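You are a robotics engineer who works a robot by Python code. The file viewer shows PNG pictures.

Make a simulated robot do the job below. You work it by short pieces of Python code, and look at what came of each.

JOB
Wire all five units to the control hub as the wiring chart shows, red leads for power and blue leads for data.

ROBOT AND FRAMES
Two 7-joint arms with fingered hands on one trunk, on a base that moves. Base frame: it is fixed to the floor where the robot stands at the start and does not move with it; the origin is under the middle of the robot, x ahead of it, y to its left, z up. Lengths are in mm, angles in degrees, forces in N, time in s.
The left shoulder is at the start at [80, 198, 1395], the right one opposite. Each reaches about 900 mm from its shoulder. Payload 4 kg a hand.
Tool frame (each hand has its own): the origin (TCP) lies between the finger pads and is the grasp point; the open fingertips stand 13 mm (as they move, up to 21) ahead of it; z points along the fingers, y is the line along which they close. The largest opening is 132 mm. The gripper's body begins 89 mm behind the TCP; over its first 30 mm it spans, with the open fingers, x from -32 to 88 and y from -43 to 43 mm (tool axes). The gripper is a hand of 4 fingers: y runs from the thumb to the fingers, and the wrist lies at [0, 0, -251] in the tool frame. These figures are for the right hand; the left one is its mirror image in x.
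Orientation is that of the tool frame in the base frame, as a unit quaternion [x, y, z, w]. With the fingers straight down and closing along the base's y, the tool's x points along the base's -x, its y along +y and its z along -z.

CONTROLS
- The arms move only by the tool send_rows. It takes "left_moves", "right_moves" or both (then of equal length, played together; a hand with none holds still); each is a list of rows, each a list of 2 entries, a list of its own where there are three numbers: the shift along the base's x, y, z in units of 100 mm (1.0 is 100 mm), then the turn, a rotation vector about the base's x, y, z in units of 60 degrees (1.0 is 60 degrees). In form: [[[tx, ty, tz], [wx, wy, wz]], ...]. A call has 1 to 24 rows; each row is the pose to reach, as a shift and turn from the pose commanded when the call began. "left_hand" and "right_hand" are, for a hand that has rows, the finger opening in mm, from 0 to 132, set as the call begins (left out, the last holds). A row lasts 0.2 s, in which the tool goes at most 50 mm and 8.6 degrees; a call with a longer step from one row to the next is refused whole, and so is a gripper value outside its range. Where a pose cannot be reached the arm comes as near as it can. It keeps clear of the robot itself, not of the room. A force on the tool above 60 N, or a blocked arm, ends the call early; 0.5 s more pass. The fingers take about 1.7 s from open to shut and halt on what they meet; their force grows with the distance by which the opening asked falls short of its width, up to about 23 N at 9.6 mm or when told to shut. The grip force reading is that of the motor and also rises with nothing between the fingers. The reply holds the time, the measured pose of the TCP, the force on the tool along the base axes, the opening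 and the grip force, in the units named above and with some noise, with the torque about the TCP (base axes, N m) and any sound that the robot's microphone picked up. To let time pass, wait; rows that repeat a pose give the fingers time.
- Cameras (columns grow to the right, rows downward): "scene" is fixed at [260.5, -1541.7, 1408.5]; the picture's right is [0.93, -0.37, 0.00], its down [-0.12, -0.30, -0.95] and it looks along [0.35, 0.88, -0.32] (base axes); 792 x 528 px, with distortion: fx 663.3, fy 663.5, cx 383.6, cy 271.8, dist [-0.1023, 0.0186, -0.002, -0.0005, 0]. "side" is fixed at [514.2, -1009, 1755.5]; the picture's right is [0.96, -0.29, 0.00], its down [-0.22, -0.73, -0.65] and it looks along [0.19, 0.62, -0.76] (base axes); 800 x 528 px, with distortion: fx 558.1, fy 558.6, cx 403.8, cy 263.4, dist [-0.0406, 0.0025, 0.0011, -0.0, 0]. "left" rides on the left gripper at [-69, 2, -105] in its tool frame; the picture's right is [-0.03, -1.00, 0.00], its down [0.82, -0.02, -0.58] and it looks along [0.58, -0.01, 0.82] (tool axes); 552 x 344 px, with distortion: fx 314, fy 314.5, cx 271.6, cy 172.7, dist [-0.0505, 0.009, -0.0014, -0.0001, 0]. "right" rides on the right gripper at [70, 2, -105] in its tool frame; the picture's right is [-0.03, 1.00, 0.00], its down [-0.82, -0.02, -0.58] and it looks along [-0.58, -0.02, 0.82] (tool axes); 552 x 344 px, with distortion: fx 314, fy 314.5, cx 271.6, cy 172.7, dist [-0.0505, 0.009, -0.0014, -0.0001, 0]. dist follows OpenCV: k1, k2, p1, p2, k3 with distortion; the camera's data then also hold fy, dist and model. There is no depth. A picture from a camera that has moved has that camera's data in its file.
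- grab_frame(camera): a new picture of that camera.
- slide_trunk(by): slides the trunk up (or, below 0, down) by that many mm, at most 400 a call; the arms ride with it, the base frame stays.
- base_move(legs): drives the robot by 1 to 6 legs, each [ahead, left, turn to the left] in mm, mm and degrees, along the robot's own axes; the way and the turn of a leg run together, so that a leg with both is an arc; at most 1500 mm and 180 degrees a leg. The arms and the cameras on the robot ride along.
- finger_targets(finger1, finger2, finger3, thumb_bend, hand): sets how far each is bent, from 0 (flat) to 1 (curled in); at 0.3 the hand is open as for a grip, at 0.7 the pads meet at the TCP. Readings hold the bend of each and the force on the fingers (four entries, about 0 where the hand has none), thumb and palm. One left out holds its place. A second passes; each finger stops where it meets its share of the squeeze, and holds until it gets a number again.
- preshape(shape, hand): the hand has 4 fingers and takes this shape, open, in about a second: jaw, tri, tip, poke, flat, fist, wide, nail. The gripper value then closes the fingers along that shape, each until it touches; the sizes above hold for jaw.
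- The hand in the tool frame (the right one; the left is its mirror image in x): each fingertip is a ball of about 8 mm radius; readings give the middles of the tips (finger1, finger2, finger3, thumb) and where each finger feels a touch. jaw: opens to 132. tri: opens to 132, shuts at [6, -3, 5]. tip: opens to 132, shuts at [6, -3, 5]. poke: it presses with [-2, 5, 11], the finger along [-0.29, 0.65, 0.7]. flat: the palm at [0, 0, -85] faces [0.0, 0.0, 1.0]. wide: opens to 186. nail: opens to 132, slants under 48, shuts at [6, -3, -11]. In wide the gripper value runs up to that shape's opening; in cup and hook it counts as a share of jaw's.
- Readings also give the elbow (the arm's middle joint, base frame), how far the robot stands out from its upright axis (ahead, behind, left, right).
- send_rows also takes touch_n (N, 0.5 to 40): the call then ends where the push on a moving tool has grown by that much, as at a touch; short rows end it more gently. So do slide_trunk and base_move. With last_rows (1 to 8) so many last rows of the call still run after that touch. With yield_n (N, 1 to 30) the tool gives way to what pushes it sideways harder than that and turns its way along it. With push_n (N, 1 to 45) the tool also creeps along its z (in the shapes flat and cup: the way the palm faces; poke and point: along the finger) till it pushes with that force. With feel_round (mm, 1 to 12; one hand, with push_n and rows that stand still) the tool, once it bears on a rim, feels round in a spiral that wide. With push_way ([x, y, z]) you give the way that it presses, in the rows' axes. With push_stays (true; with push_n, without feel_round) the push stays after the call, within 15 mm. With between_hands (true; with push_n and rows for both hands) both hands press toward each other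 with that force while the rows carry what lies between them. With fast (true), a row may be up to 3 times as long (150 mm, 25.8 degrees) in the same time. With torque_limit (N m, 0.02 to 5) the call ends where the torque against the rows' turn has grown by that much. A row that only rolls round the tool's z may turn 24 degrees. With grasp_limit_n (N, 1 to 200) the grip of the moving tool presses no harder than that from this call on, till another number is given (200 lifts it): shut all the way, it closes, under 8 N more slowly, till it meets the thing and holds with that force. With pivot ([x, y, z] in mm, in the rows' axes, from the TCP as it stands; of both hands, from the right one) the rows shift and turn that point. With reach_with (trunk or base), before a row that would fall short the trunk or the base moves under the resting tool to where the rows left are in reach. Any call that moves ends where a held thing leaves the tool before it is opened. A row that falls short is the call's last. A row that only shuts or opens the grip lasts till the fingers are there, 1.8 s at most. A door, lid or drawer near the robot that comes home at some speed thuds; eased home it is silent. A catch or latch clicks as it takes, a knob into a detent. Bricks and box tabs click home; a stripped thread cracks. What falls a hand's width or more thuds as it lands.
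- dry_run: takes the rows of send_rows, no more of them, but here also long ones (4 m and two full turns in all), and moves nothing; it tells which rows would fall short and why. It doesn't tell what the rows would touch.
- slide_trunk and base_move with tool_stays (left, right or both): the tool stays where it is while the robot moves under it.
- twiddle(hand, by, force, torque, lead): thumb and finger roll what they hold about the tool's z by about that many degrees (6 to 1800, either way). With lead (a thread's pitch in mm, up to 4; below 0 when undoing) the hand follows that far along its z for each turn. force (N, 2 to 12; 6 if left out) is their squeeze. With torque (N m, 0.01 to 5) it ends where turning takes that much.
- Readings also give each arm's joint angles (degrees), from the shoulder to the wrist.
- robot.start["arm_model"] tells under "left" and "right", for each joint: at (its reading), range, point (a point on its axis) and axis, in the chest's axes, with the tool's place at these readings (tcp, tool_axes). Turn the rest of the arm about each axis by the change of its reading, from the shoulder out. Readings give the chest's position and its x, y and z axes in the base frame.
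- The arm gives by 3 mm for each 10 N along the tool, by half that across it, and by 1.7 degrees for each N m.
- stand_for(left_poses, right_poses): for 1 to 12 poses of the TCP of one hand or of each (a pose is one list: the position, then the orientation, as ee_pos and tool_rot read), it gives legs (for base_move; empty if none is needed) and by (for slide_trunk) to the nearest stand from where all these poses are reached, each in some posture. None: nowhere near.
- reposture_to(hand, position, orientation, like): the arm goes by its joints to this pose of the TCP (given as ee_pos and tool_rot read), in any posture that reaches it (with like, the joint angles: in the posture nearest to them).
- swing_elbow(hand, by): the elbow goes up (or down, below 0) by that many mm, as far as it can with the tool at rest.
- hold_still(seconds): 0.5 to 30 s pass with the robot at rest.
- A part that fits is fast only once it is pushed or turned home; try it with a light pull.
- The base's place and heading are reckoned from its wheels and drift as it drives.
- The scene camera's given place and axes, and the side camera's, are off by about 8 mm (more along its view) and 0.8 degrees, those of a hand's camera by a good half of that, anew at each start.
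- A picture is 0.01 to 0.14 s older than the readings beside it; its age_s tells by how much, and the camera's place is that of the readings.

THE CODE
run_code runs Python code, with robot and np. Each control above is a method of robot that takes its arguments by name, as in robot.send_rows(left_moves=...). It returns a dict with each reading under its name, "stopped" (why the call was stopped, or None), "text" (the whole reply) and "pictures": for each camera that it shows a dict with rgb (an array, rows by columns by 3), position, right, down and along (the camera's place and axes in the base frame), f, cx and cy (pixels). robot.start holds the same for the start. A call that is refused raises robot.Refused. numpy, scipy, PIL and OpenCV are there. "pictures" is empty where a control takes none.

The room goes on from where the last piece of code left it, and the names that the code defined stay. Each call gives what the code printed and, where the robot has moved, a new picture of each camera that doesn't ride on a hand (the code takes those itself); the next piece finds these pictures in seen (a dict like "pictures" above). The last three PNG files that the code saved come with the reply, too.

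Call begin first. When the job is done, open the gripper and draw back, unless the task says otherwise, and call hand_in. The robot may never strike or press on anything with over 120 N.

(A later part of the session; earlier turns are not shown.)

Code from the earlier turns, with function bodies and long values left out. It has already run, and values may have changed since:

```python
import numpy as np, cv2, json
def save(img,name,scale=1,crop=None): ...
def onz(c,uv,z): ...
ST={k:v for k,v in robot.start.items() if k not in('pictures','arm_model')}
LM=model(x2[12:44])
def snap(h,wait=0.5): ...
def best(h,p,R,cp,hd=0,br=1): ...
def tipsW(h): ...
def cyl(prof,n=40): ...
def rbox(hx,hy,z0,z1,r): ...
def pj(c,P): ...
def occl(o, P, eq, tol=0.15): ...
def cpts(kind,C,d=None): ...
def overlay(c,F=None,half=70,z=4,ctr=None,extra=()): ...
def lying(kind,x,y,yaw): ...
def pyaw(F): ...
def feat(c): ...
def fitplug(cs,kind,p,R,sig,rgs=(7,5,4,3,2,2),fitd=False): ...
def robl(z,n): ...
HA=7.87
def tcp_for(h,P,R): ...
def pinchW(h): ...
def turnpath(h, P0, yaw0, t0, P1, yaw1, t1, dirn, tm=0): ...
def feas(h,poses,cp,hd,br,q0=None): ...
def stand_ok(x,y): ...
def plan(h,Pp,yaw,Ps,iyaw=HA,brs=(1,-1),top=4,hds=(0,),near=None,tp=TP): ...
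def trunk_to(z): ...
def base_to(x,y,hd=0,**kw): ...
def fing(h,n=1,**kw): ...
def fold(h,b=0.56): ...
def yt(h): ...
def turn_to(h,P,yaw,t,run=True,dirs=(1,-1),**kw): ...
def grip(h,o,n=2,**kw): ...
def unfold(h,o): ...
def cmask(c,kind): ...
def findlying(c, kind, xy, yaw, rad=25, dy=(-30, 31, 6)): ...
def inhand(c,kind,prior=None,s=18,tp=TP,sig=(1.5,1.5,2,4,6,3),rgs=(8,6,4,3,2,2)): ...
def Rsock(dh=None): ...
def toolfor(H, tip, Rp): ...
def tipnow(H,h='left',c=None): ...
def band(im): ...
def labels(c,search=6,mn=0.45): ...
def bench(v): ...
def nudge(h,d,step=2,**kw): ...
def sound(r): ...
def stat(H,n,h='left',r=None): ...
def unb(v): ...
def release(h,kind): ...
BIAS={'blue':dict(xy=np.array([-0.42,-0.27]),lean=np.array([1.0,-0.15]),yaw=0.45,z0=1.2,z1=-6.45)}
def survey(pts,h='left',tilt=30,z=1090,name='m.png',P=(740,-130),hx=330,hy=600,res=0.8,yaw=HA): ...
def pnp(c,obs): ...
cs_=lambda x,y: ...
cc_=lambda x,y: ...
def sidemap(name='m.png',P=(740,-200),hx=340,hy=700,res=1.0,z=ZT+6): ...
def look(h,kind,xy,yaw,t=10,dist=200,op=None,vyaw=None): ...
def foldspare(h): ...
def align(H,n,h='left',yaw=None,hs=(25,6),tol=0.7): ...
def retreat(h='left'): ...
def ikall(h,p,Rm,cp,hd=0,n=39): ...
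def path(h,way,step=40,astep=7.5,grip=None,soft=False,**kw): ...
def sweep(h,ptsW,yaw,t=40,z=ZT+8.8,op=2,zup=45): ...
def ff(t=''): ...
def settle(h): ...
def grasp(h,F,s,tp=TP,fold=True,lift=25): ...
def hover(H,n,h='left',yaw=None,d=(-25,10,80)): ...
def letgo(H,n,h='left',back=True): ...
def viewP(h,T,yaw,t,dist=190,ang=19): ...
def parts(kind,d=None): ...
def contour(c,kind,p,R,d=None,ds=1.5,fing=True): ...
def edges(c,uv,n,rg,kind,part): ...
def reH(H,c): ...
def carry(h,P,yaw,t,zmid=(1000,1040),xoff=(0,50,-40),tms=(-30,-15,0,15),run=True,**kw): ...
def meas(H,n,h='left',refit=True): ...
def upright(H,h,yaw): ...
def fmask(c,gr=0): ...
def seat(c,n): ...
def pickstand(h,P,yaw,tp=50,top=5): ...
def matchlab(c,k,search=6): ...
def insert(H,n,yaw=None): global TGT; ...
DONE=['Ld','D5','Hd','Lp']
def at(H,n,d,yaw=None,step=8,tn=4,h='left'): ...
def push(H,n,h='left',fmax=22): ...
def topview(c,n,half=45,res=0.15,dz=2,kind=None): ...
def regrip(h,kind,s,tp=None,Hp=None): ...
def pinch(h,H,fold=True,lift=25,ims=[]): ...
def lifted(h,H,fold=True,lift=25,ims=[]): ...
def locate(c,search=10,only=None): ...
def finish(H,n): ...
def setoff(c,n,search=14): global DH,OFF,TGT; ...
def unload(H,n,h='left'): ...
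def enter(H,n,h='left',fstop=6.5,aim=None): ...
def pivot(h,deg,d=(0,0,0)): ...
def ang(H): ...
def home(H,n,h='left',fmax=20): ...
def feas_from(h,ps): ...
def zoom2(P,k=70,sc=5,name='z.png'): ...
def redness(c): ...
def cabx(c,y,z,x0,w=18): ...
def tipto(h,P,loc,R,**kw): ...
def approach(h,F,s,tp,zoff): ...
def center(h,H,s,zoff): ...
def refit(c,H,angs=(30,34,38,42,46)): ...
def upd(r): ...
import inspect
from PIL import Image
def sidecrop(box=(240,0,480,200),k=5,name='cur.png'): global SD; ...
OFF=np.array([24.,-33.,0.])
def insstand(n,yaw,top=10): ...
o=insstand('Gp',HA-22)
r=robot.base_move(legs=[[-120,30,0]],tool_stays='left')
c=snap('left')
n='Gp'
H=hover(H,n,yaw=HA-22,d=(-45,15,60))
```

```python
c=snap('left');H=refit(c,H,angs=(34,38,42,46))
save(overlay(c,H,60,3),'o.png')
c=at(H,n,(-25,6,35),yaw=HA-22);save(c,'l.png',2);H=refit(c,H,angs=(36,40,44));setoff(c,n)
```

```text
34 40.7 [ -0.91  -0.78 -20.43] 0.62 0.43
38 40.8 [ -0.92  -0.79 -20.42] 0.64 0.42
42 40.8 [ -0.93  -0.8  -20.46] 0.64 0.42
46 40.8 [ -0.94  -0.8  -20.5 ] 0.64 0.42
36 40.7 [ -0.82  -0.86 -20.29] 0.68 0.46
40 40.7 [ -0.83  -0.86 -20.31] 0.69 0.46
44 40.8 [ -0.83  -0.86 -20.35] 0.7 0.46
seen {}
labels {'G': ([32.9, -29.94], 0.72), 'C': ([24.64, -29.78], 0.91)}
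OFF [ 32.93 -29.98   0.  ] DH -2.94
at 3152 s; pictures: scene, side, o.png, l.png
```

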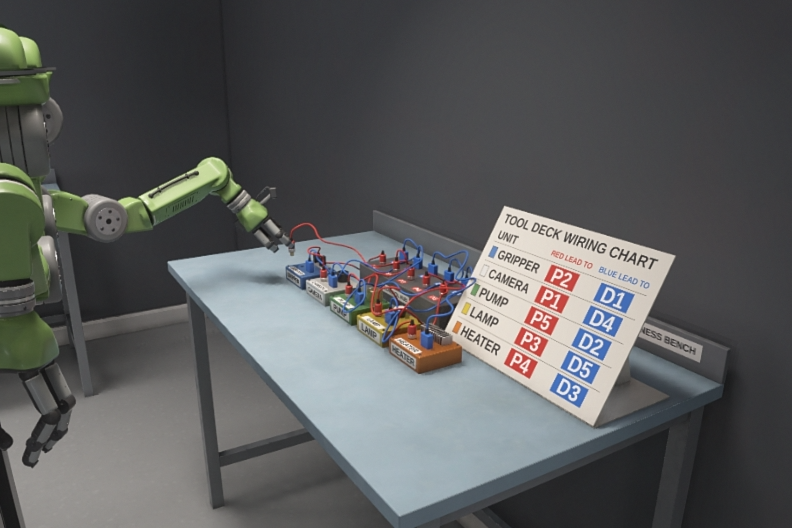

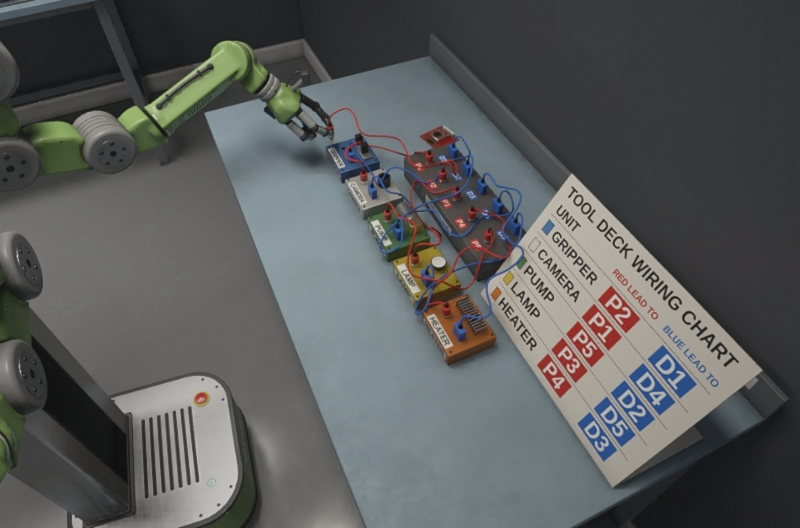

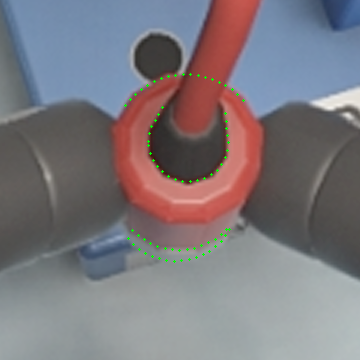

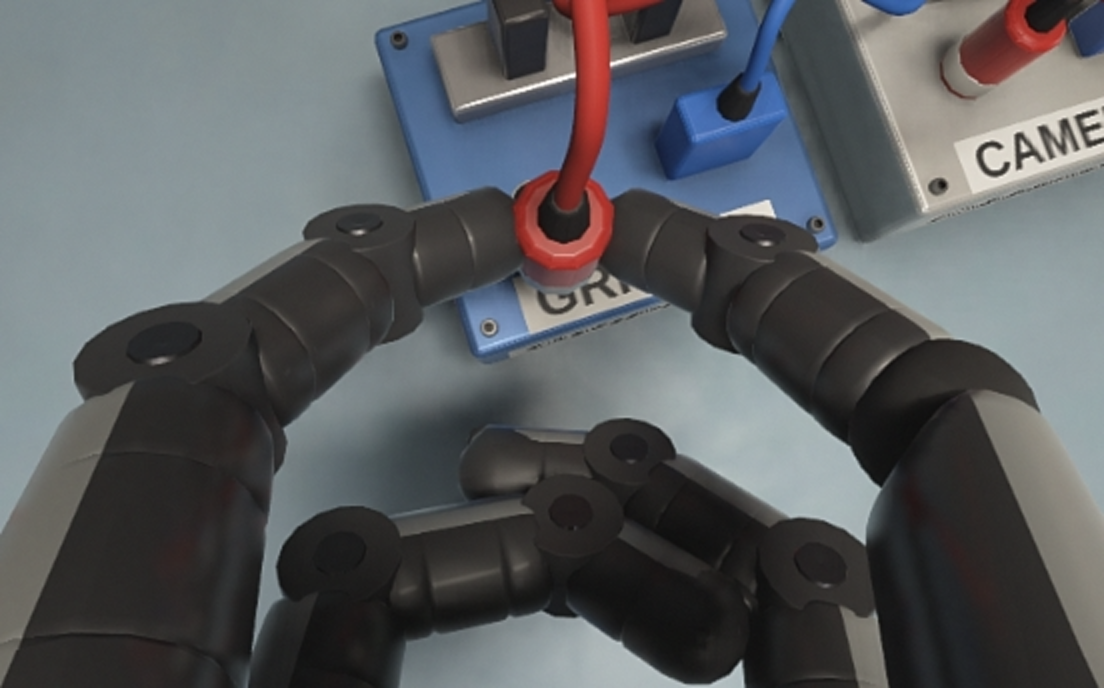

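```python
print(BIAS)
BIAS['red']['xy']=np.array([-0.4,0.5])
H=align(H,n,yaw=HA-22,hs=(20,5),tol=0.6)
H,e=enter(H,n)
zoom2(LM[n]+[0,0,20],40,10)
```

```text
{'blue': {'xy': array([-0.42, -0.27]), 'lean': array([ 1.  , -0.15]), 'yaw': 0.45, 'z0': 1.2, 'z1': -6.45}, 'red': {'xy': array([-0.6,  0.3]), 'lean': array([0., 0.]), 'yaw': 0, 'z0': 0, 'z1': -10}}
  err [ 0.6  1.3 19.1] lab 0.96 lean [ 0.6 -0.1]  F [-0.2  0.2 -0.2] s -20.4 ang 40.5 fit 0.8 ff [22  0  0  0 22]
  err [-1.6  0.4  5.6] lab 0.92 lean [-0.2 -0.2]  F [ 0.1  0.1 -0.3] s -20.4 ang 40.6 fit 0.72 ff [22  0  0  0 22]
  err [-0.6 -0.   5. ] lab 0.93 lean [ 0.  -0.1]  F [-0.3  0.   0.1] s -20.3 ang 40.4 fit 0.72 ff [22  0  0  0 22]
  err [-0.6 -0.1  5. ] lab 0.93 lean [ 0.1 -0.1]  F [-0.3  0.   0.1] s -20.3 ang 40.3 fit 0.71 ff [22  0  0  0 22]
  err [-1.4  0.6  4. ] lab 0.93 lean [-0.  -0.1]  F [ 0.2 -0.2 -0.3] s -20.4 ang 40.4 fit 0.72 ff [22  0  0  0 22]
  err [-0.6  0.2  2.1] lab 0.92 lean [-0.5  0. ]  F [-0.3 -0.   0.3] s -20.4 ang 40.9 fit 0.7 ff [22  0  0  0 22]
  err [-0.7  0.1  0.1] lab 0.91 lean [-0.8 -0.3]  F [-0.6 -0.5  1.6] s -20.4 ang 41.2 fit 0.71 ff [22  0  0  0 22]
  err [-0.7 -0.2 -1.2] lab 0.92 lean [-1.4 -1.4]  F [-1.  -1.4  2.8] s -20.4 ang 41.3 fit 0.69 ff [22  0  0  0 23]
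  err [-0.7 -0.1 -1.5] lab 0.92 lean [-1.4 -1.9]  F [-1.6 -1.4  4.2] s -20.4 ang 41.2 fit 0.7 ff [22  0  0  0 23]
  err [-0.8 -0.1 -2.5] lab 0.92 lean [-1.  -1.7]  F [-1.  -0.9  4.4] s -20.4 ang 40.9 fit 0.68 ff [22  0  0  0 23]
  err [-0.7 -0.2 -3.8] lab 0.91 lean [-1.1 -1.4]  F [-1.  -0.4  5.5] s -20.3 ang 41.3 fit 0.69 ff [22  0  0  0 23]
  err [-0.7 -0.  -3.3] lab 0.92 lean [-2.  -0.6]  F [-1.   0.1  6.9] s -20.2 ang 42.5 fit 0.71 ff [23  0  0  0 24]
at 3168 s; pictures: scene, side, l.png, o.png, z.png
```

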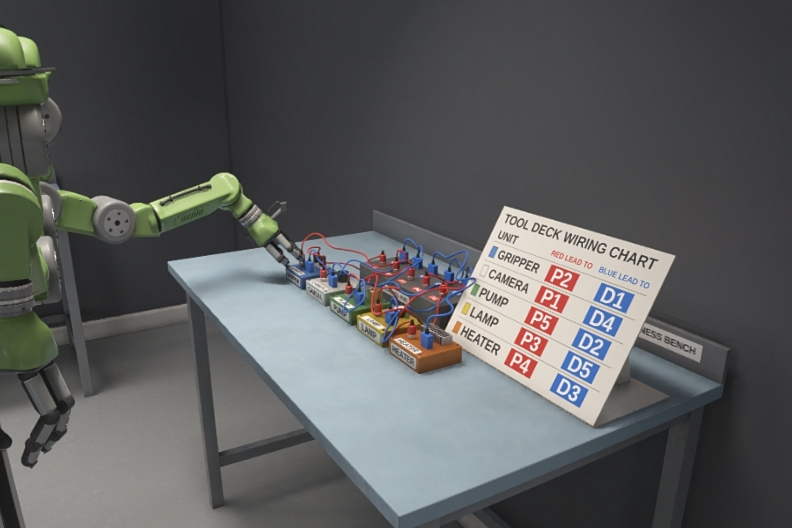

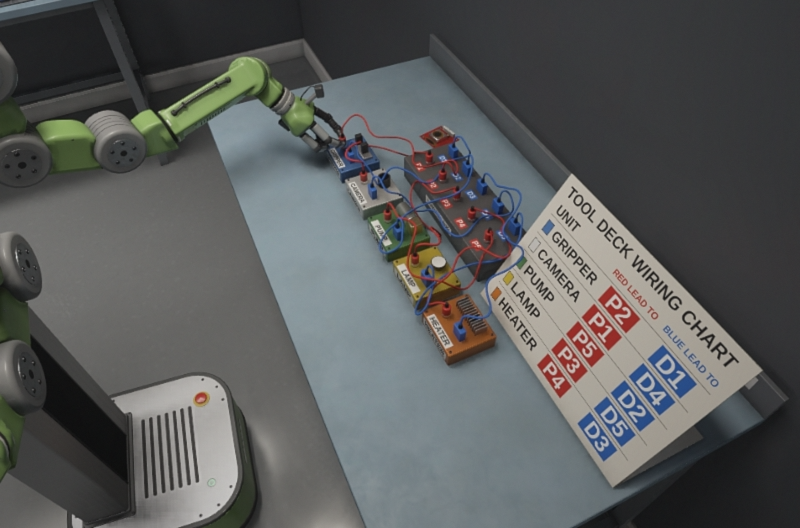

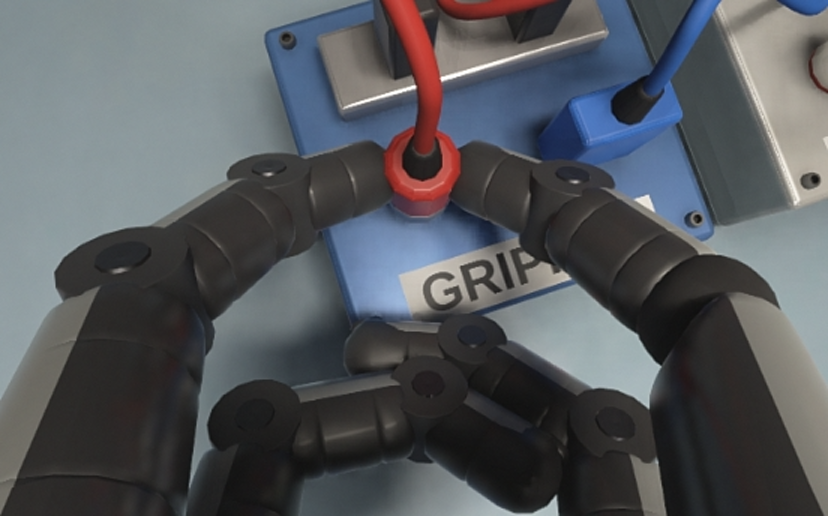

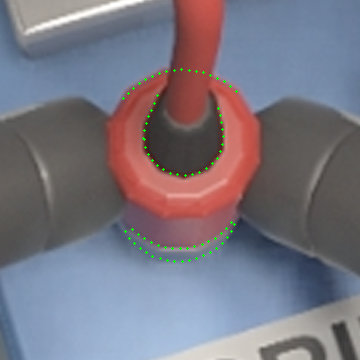

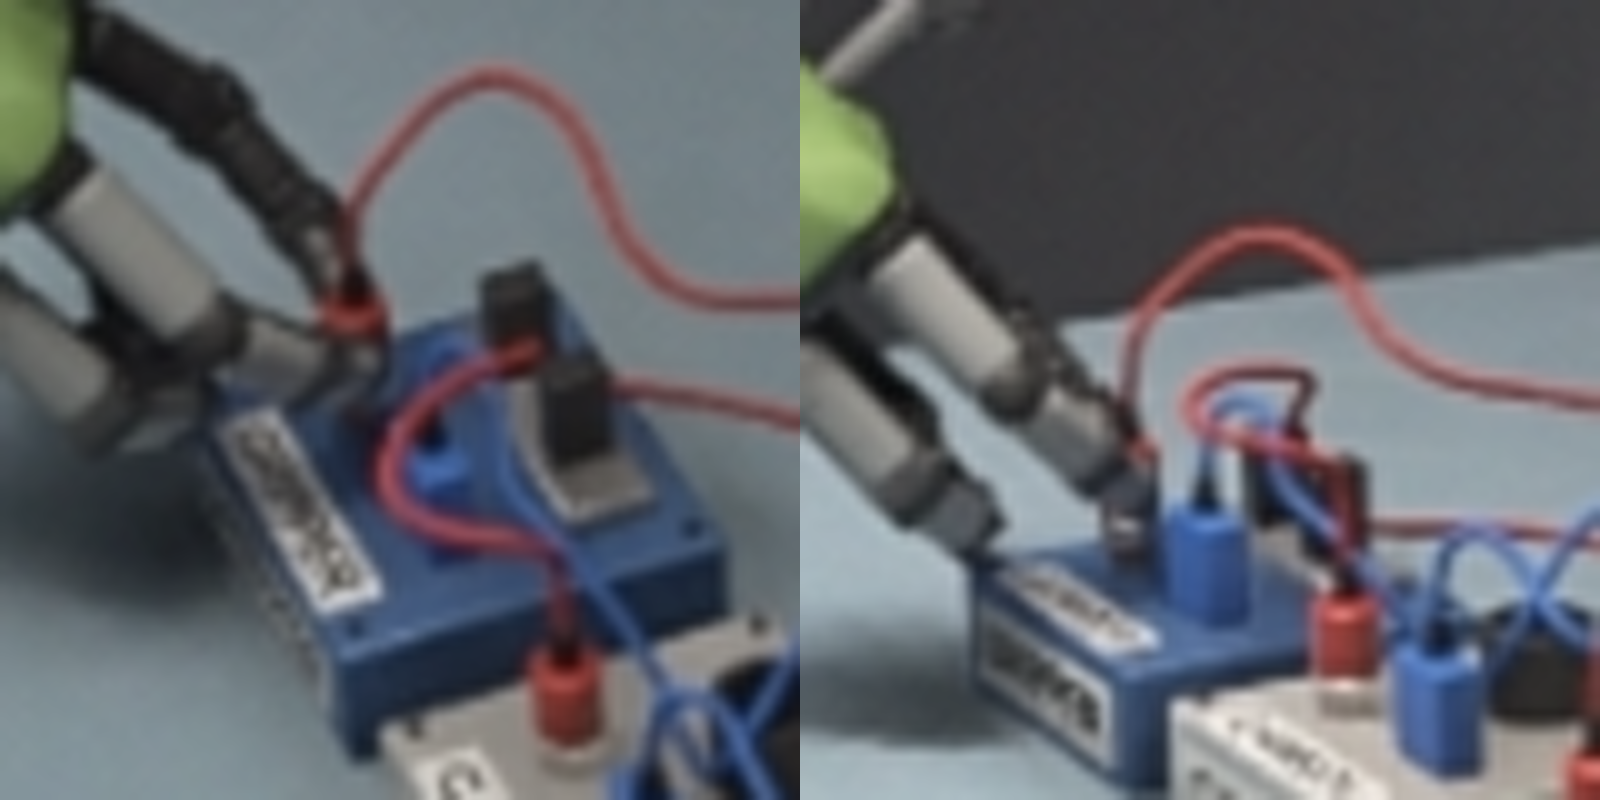

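```python
for i in range(2):
    r=pivot('left',3,(-0.5,0.2,0)); H,e,c=meas(H,n,'left')
    if sound(r): print(sound(r))
H,ok=home(H,n);print(ok)
zoom2(LM[n]+[0,0,20],40,10)
```

```text
err [-0.5 -0.1 -3.7] lab 0.9 lean [-1.8 -0.8]  F [ 0.  -0.7  6.7] s -20.2 ang 39.4 fit 0.71 ff [23  0  0  0 24]
  err [-0.6 -0.1 -3.8] lab 0.89 lean [-1.7 -0.6]  F [ 0.9 -0.8  6.6] s -20.2 ang 36.5 fit 0.69 ff [23  0  0  0 23]
  err [-0.4 -0.4 -3.7] lab 0.89 lean [-1.3 -1.1]  F [ 0.9 -0.5  6.6] s -20.0 ang 35.9 fit 0.67 ff [23  0  0  0 23]
  err [-0.  -3.4 -4.8] lab 0.87 lean [-0.9 -5.5]  F [ 0.5 -0.5  9.1] s -20.2 ang 34.1 fit 0.6 ff [24  0  0  0 24]
NOT HOME
False
at 3173 s; pictures: scene, side, l.png, o.png, z.png
```

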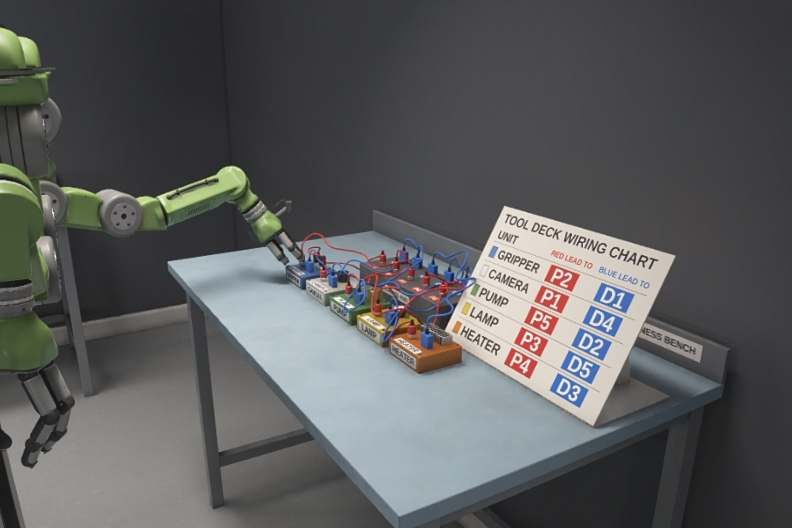

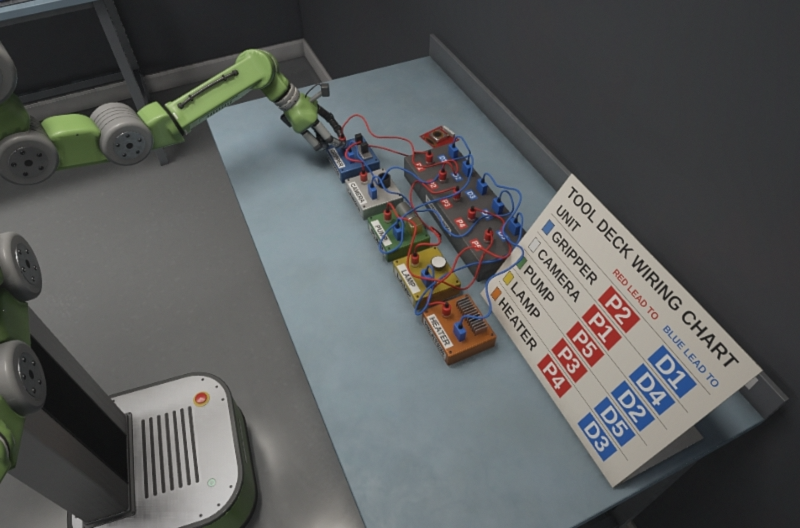

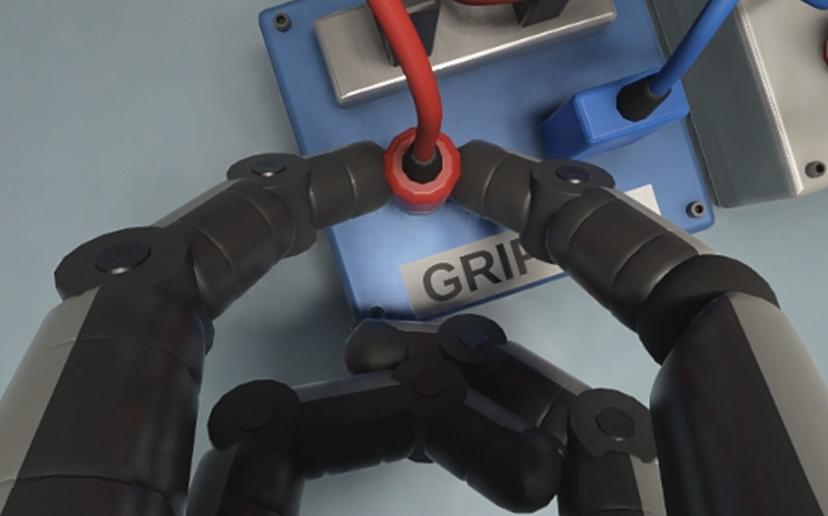

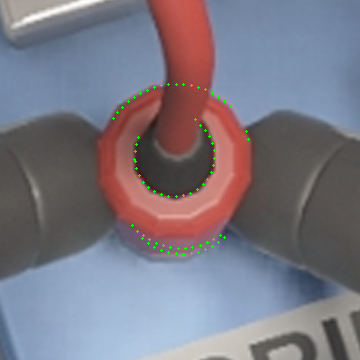

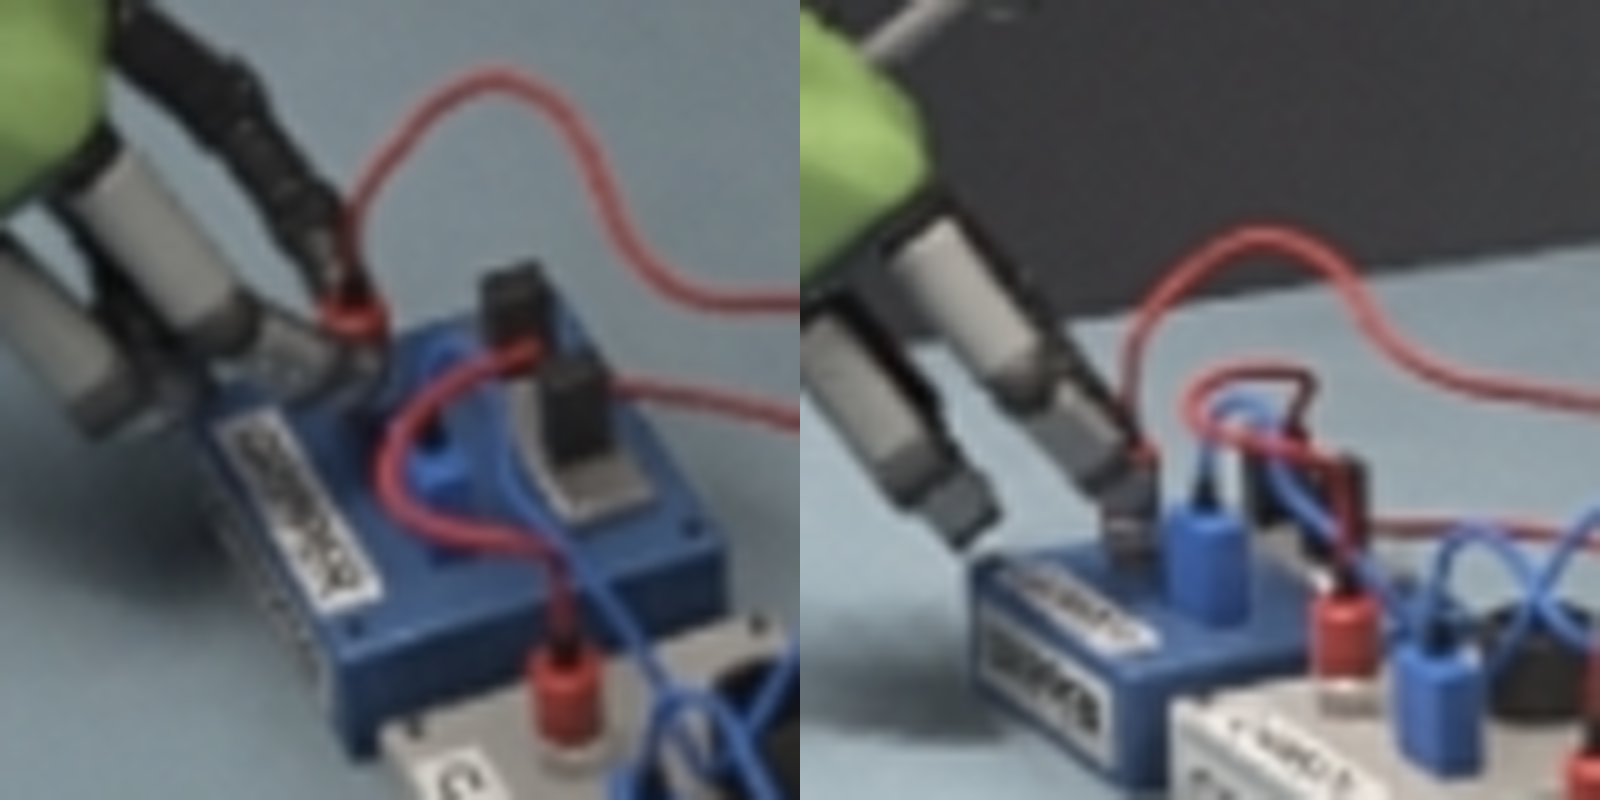

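```python
snapd=False
for i in range(5):
    Fm=bench(np.array(ST['left_mean force']))
    r=nudge('left',unb([*np.clip(Fm[:2]*.2,-.5,.5),-1.8]),step=1);s1=sound(r)
    r2=robot.hold_still(seconds=0.6);upd(r2);s2=sound(r2)
    print(np.round(pinchW('left'),1),ST['left_mean force'],ST['left_finger forces'],s1,s2)
    if s1 or s2: snapd=True;break
    if ST['left_mean force'][2]>18: break
c=snap('left');save(c,'l.png',1.5)
zoom2(LM[n]+[0,0,20],40,10)
```

```text
[725.5  45.5 909.7] [1.1, -1.04, 10.68] [23.6, 0.0, 0.0, 0.1, 24.6, 0.0] [] []
[725.7  44.9 908.3] [0.96, -1.07, 11.68] [24.1, 0.0, 0.1, 0.1, 25.0, 0.0] [] []
[725.   43.4 905.9] [1.23, -0.16, 9.5] [24.4, 0.0, 0.1, 0.0, 24.0, 0.0] ['heard: snap'] []
at 3177 s; pictures: scene, side, l.png, z.png
```

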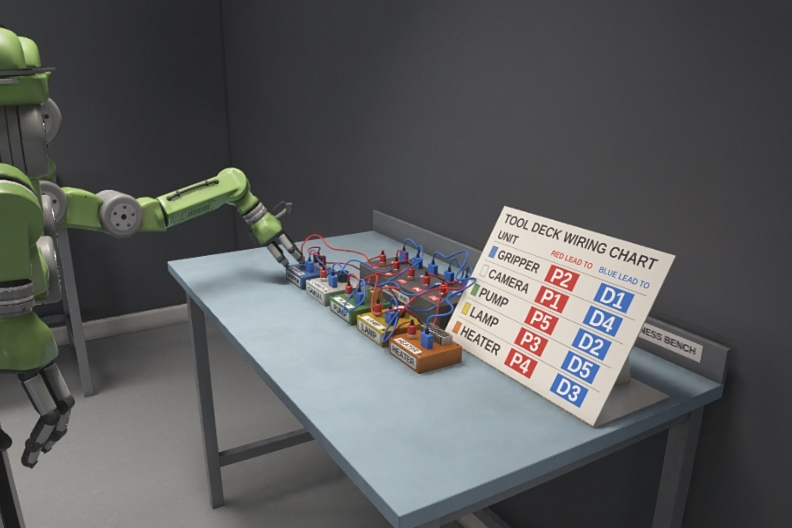

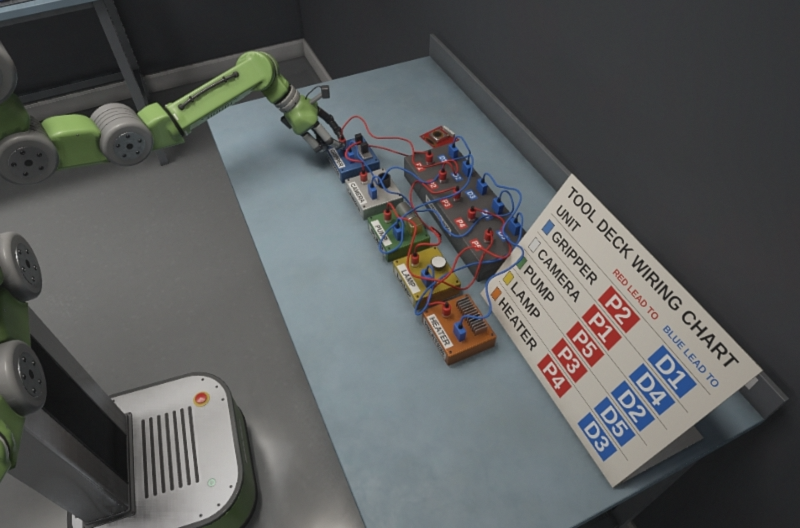

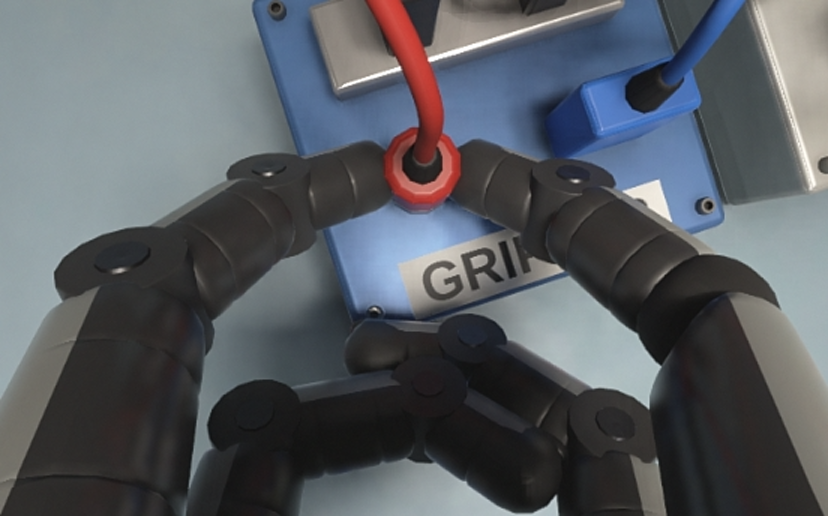

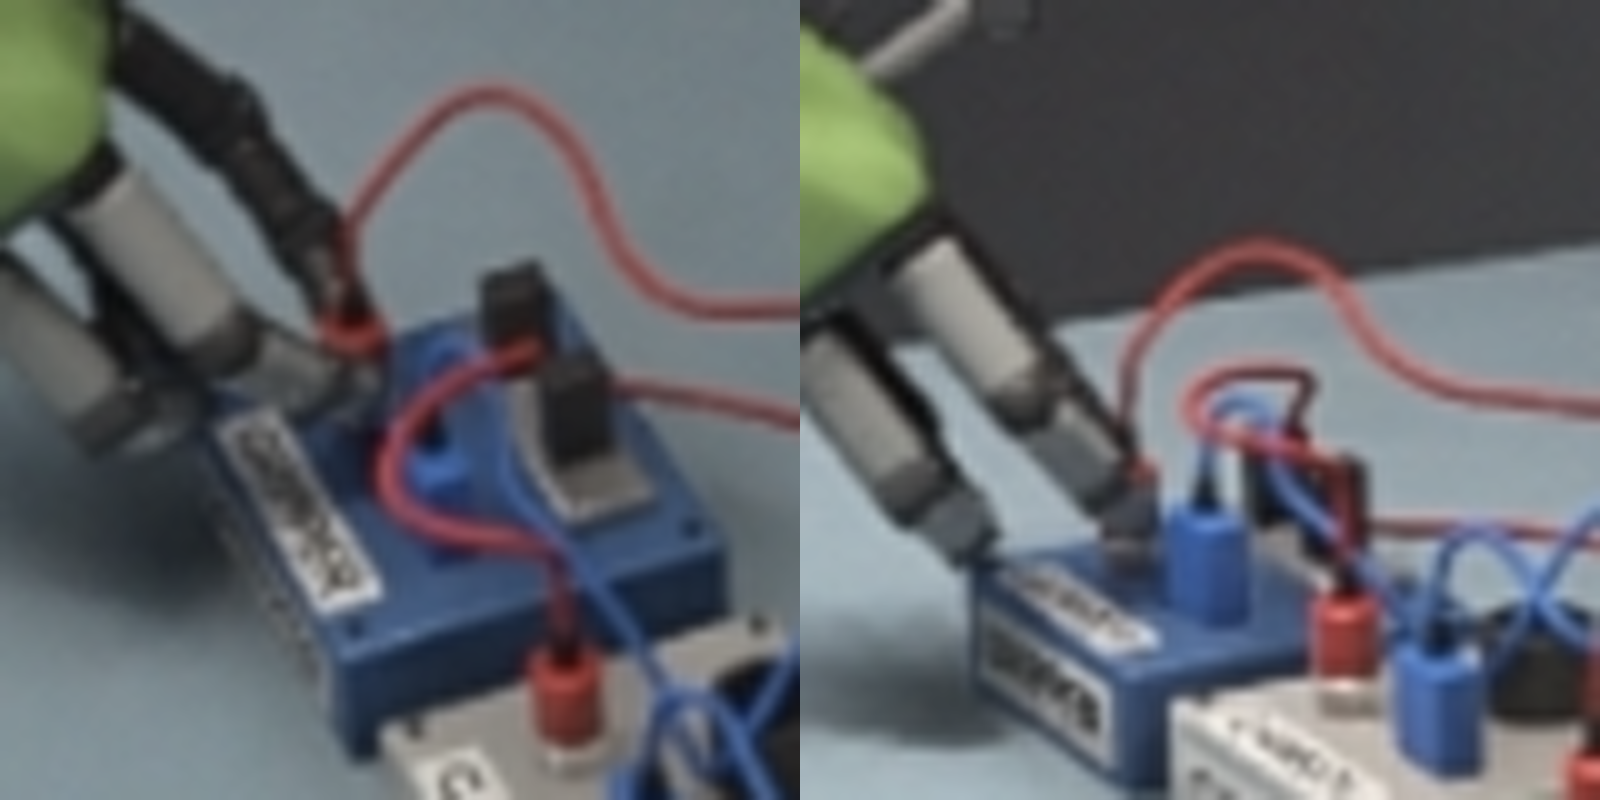

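```python
r=nudge('left',[0,0,-1.8],step=1);r2=robot.hold_still(seconds=0.6);upd(r2);print(np.round(pinchW('left'),1),ST['left_mean force'],sound(r),sound(r2))
for i in range(7):
    Fm=bench(np.array(ST['left_mean force']))
    if Fm[2]<-1.0: break
    r=nudge('left',unb([*np.clip(Fm[:2]*.3,-1,1),min((Fm[2]+2)*.55,5)]),step=1.5);r2=robot.hold_still(seconds=0.6);upd(r2)
    print(np.round(pinchW('left'),1),ST['left_mean force'],sound(r),sound(r2))
nudge('left',[0,0,-1]);release('left','red');retreat('left')
DONE.append(n);print(len(set(DONE)),sorted(set(DONE)))
c=snap('left');save(c,'l.png',2)
zoom2(LM[n]+[0,0,20],40,10)
```

```text
[725.1  43.3 905.8] [1.31, 0.31, 11.58] [] []
[725.   43.4 906.1] [1.36, -1.4, 7.32] [] []
[725.3  45.3 905. ] [0.84, 0.22, 2.19] [] []
[725.5  45.4 905.3] [0.77, -0.02, -1.4] [] []
open [-17.8, 26.4, 4.9] [-19.1, -25.3, -0.3] [0.1, 0.1, 0.0, 0.1, 0.1, 0.2] []
None [] [0.09, 0.34, -0.37]
20 ['Cd', 'Cp', 'D1', 'D2', 'D3', 'D4', 'D5', 'Gd', 'Gp', 'Hd', 'Hp', 'Ld', 'Lp', 'P1', 'P2', 'P3', 'P4', 'P5', 'Ud', 'Up']
at 3191 s; pictures: scene, side, l.png, z.png
```

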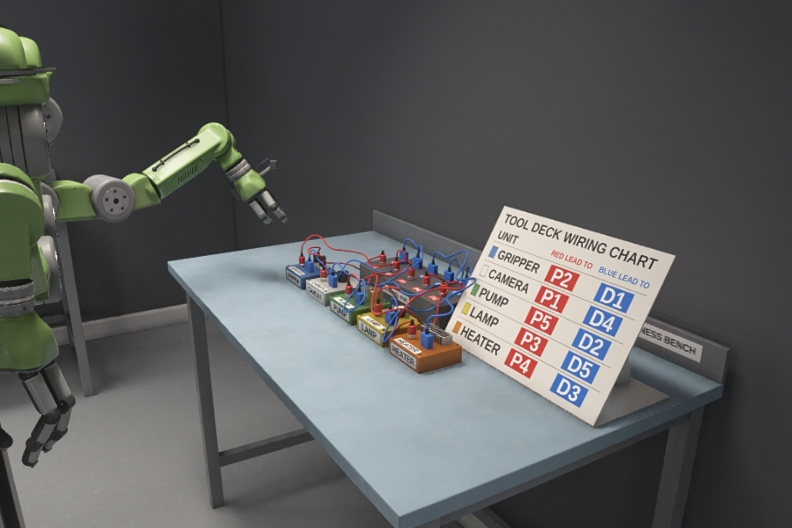

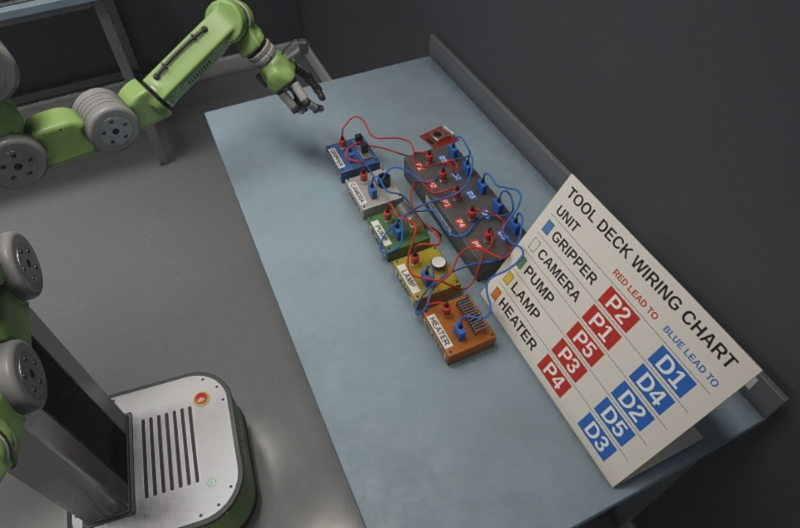

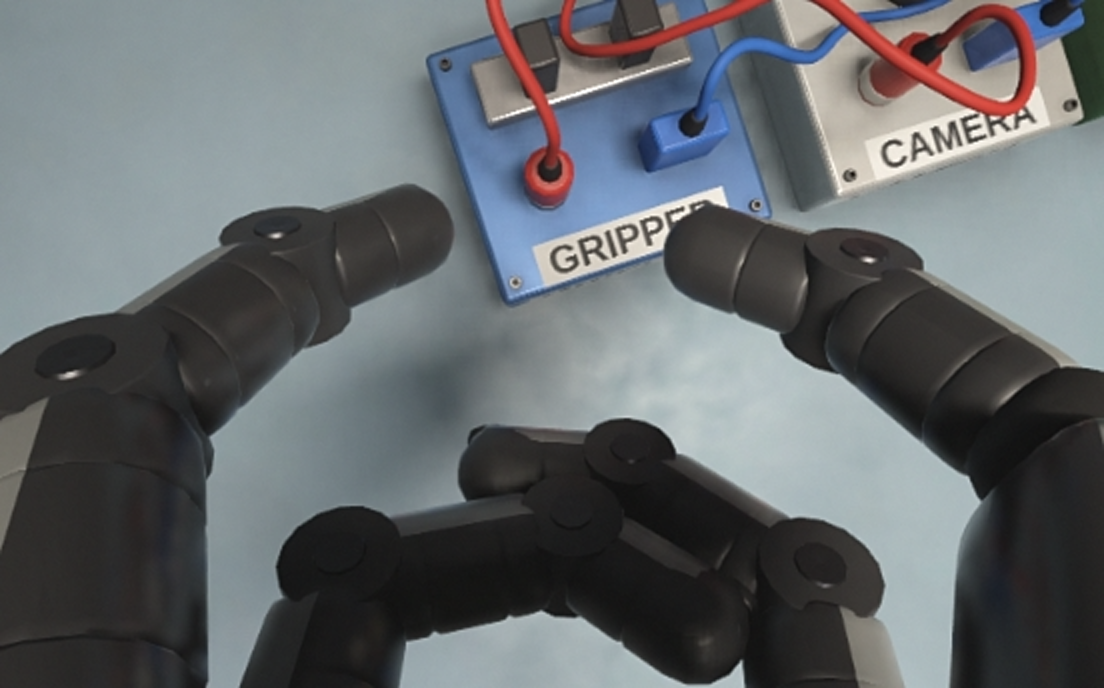

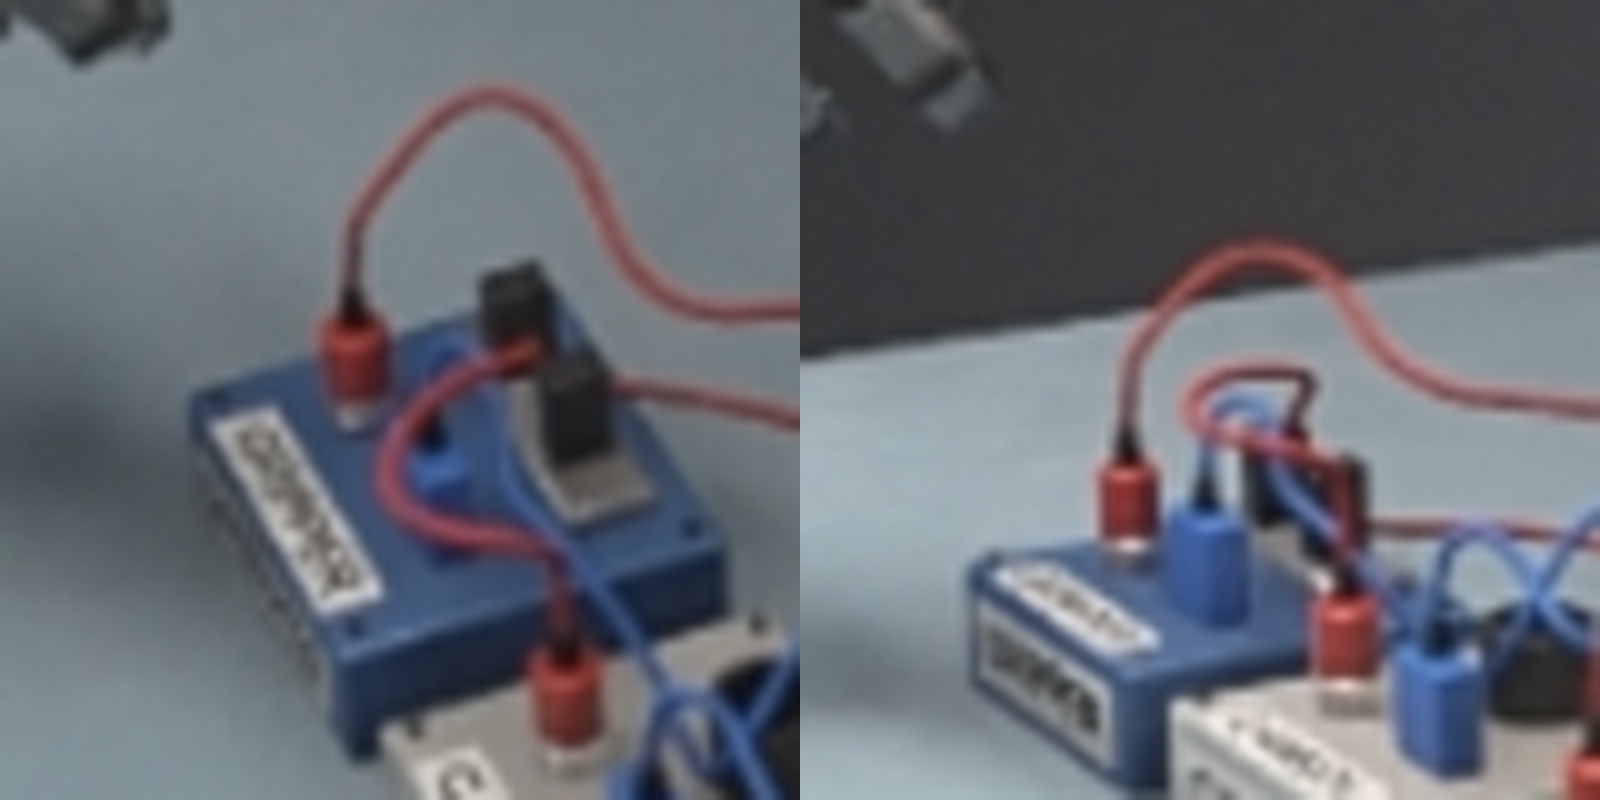

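```python
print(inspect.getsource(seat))
turn_to('left',np.array([650,50,1030.]),HA+180,-40)
unfold('left',100)
r=robot.base_move(legs=[[-80,60,0]],tool_stays='left'); upd(r); print(r['stopped'],r['left_ee_pos'],r['robot x, y, heading'])
VIEWS={}
def inspect_unit(k):
    mid=(LM[k+'p']+LM[k+'d'])/2
    turn_to('left',mid+OFF+unb([-105,0,85]),HA+180,-62)
    c=snap('left');setoff(c,k+'p',8);VIEWS[k]=c
    for n in (k+'p',k+'d'):
        try: seat(c,n)
        except Exception as e: print(n,'ERR',e)
    return c
c=inspect_unit('G');save(c,'l.png',2)
```

```text
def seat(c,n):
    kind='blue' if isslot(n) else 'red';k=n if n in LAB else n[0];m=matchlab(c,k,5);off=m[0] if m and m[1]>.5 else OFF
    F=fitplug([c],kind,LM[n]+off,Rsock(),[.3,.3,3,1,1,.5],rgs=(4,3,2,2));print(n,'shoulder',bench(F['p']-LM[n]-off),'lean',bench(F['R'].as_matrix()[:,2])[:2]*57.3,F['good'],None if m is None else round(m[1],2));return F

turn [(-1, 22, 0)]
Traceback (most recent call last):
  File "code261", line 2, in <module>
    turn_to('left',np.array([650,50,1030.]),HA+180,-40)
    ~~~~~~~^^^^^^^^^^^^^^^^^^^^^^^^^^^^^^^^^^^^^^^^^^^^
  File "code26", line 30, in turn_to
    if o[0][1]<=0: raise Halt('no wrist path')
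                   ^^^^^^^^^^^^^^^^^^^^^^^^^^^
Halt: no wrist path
at 3191 s; pictures: none, as the robot has not moved
```

```python
r=robot.base_move(legs=[[-120,60,0]],tool_stays='left'); upd(r); print(r['stopped'],r['left_ee_pos'],r['robot x, y, heading'])
turn_to('left',np.array([650,50,1030.]),HA+180,-40)
unfold('left',100)
VIEWS={}
def inspect_unit(k):
    mid=(LM[k+'p']+LM[k+'d'])/2
    turn_to('left',mid+OFF+unb([-105,0,90]),HA+180,-62)
    c=snap('left');setoff(c,k+'p',10);VIEWS[k]=c
    for n in (k+'p',k+'d'):
        try: seat(c,n)
        except Exception as e: print(n,'ERR',e)
    return c
c=inspect_unit('G');save(c,'l.png',2)
```

```text
None [675.0, 56.8, 1009.6] [-76.0, -199.0, -1.4]
turn [(46, 22, 0)]
turn [(38, 0, 0)]
seen {}
labels {'G': ([33.92, -29.77], 0.86)}
OFF [ 33.92 -29.77   0.  ] DH -2.94
Gp shoulder [-0.64 -0.44 -0.07] lean [-2.62 -0.39] 0.6 0.86
Gd shoulder [-1.61 -0.28 -1.33] lean [-3.52  0.75] 0.74 0.86
at 3208 s; pictures: scene, side, l.png
```

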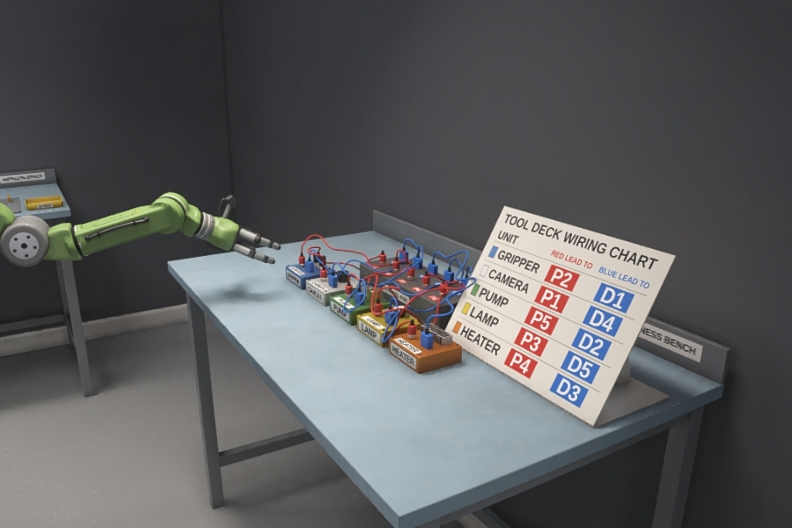

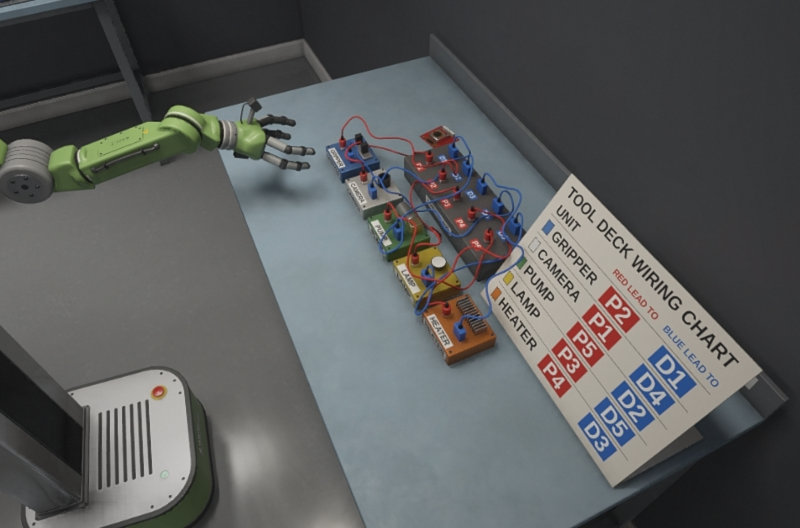

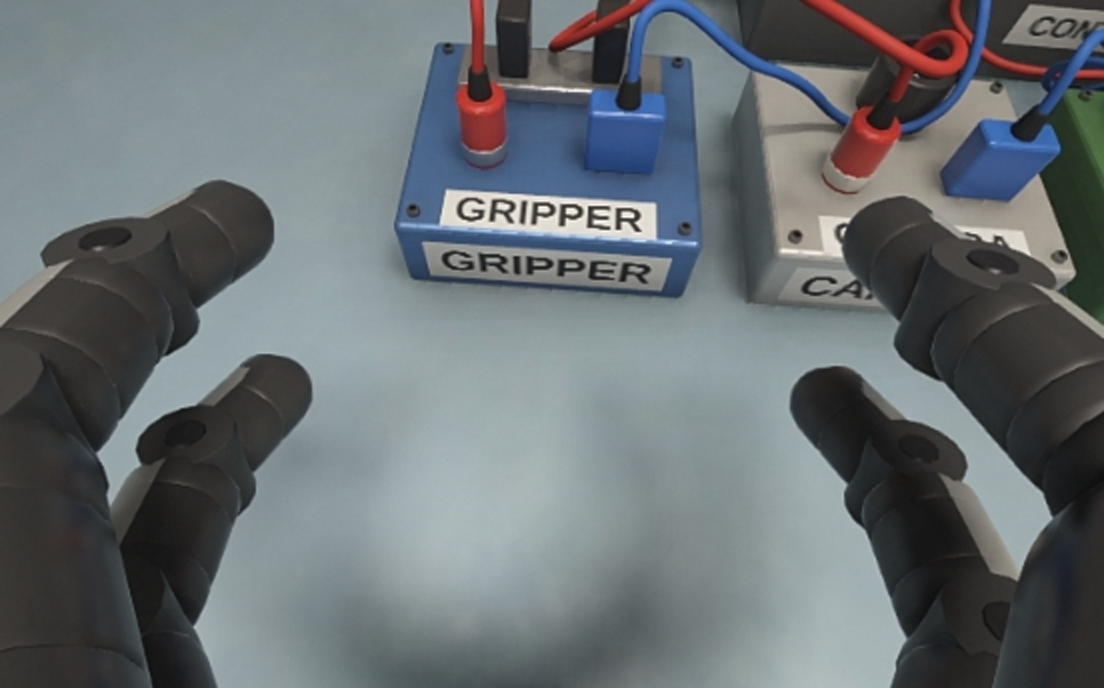

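```python
def ensure_off(n):
    pass
c=inspect_unit('C')
turn_to('left',pinchW('left')+[0,0,25],HA+180,-62)
base_to(-50,-380)
OFF=OFF+np.array([-7,0,0.]);c=inspect_unit('U')
OFF=OFF+np.array([-7,0,0.]);c=inspect_unit('L')
ims=[np.array(Image.fromarray(VIEWS[k]['rgb'][0:170,150:420]).resize((810,510),Image.BICUBIC)) for k in 'GCUL']
Image.fromarray(np.vstack([np.hstack(ims[:2]),np.hstack(ims[2:])])).save('a.png')
```

```text
turn [(30, 0, 0)]
seen {}
labels {'C': ([26.32, -30.89], 0.83)}
OFF [ 26.32 -30.89   0.  ] DH -2.94
Cp shoulder [-0.4  -0.1  -0.55] lean [-2.28  0.4 ] 0.71 0.83
Cd shoulder [-0.92 -0.49 -1.88] lean [-1.45  0.3 ] 0.79 0.83
turn [(30, 0, 0)]
base [-49.2, -378.5, -1.5] chest [-46.3, -388.4, 1305.3]
turn [(32, 0, 0)]
seen {}
labels {'U': ([19.25, -34.3], 0.65)}
OFF [ 19.25 -34.3    0.  ] DH -2.94
Up shoulder [-0.62 -0.11  0.02] lean [-2.11  0.37] 0.66 0.65
Ud shoulder [-1.81 -0.57 -1.07] lean [-3.23  0.39] 0.64 0.65
turn [(18, 0, 0)]
seen {}
labels {'L': ([11.04, -35.2], 0.81)}
OFF [ 11.04 -35.2    0.  ] DH -2.94
Lp shoulder [ 0.14 -0.09  0.44] lean [ 0.35 -0.02] 0.63 0.8
Ld shoulder [-0.96 -0.44 -1.44] lean [-1.58  0.28] 0.67 0.8
at 3221 s; pictures: scene, side, a.png
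```

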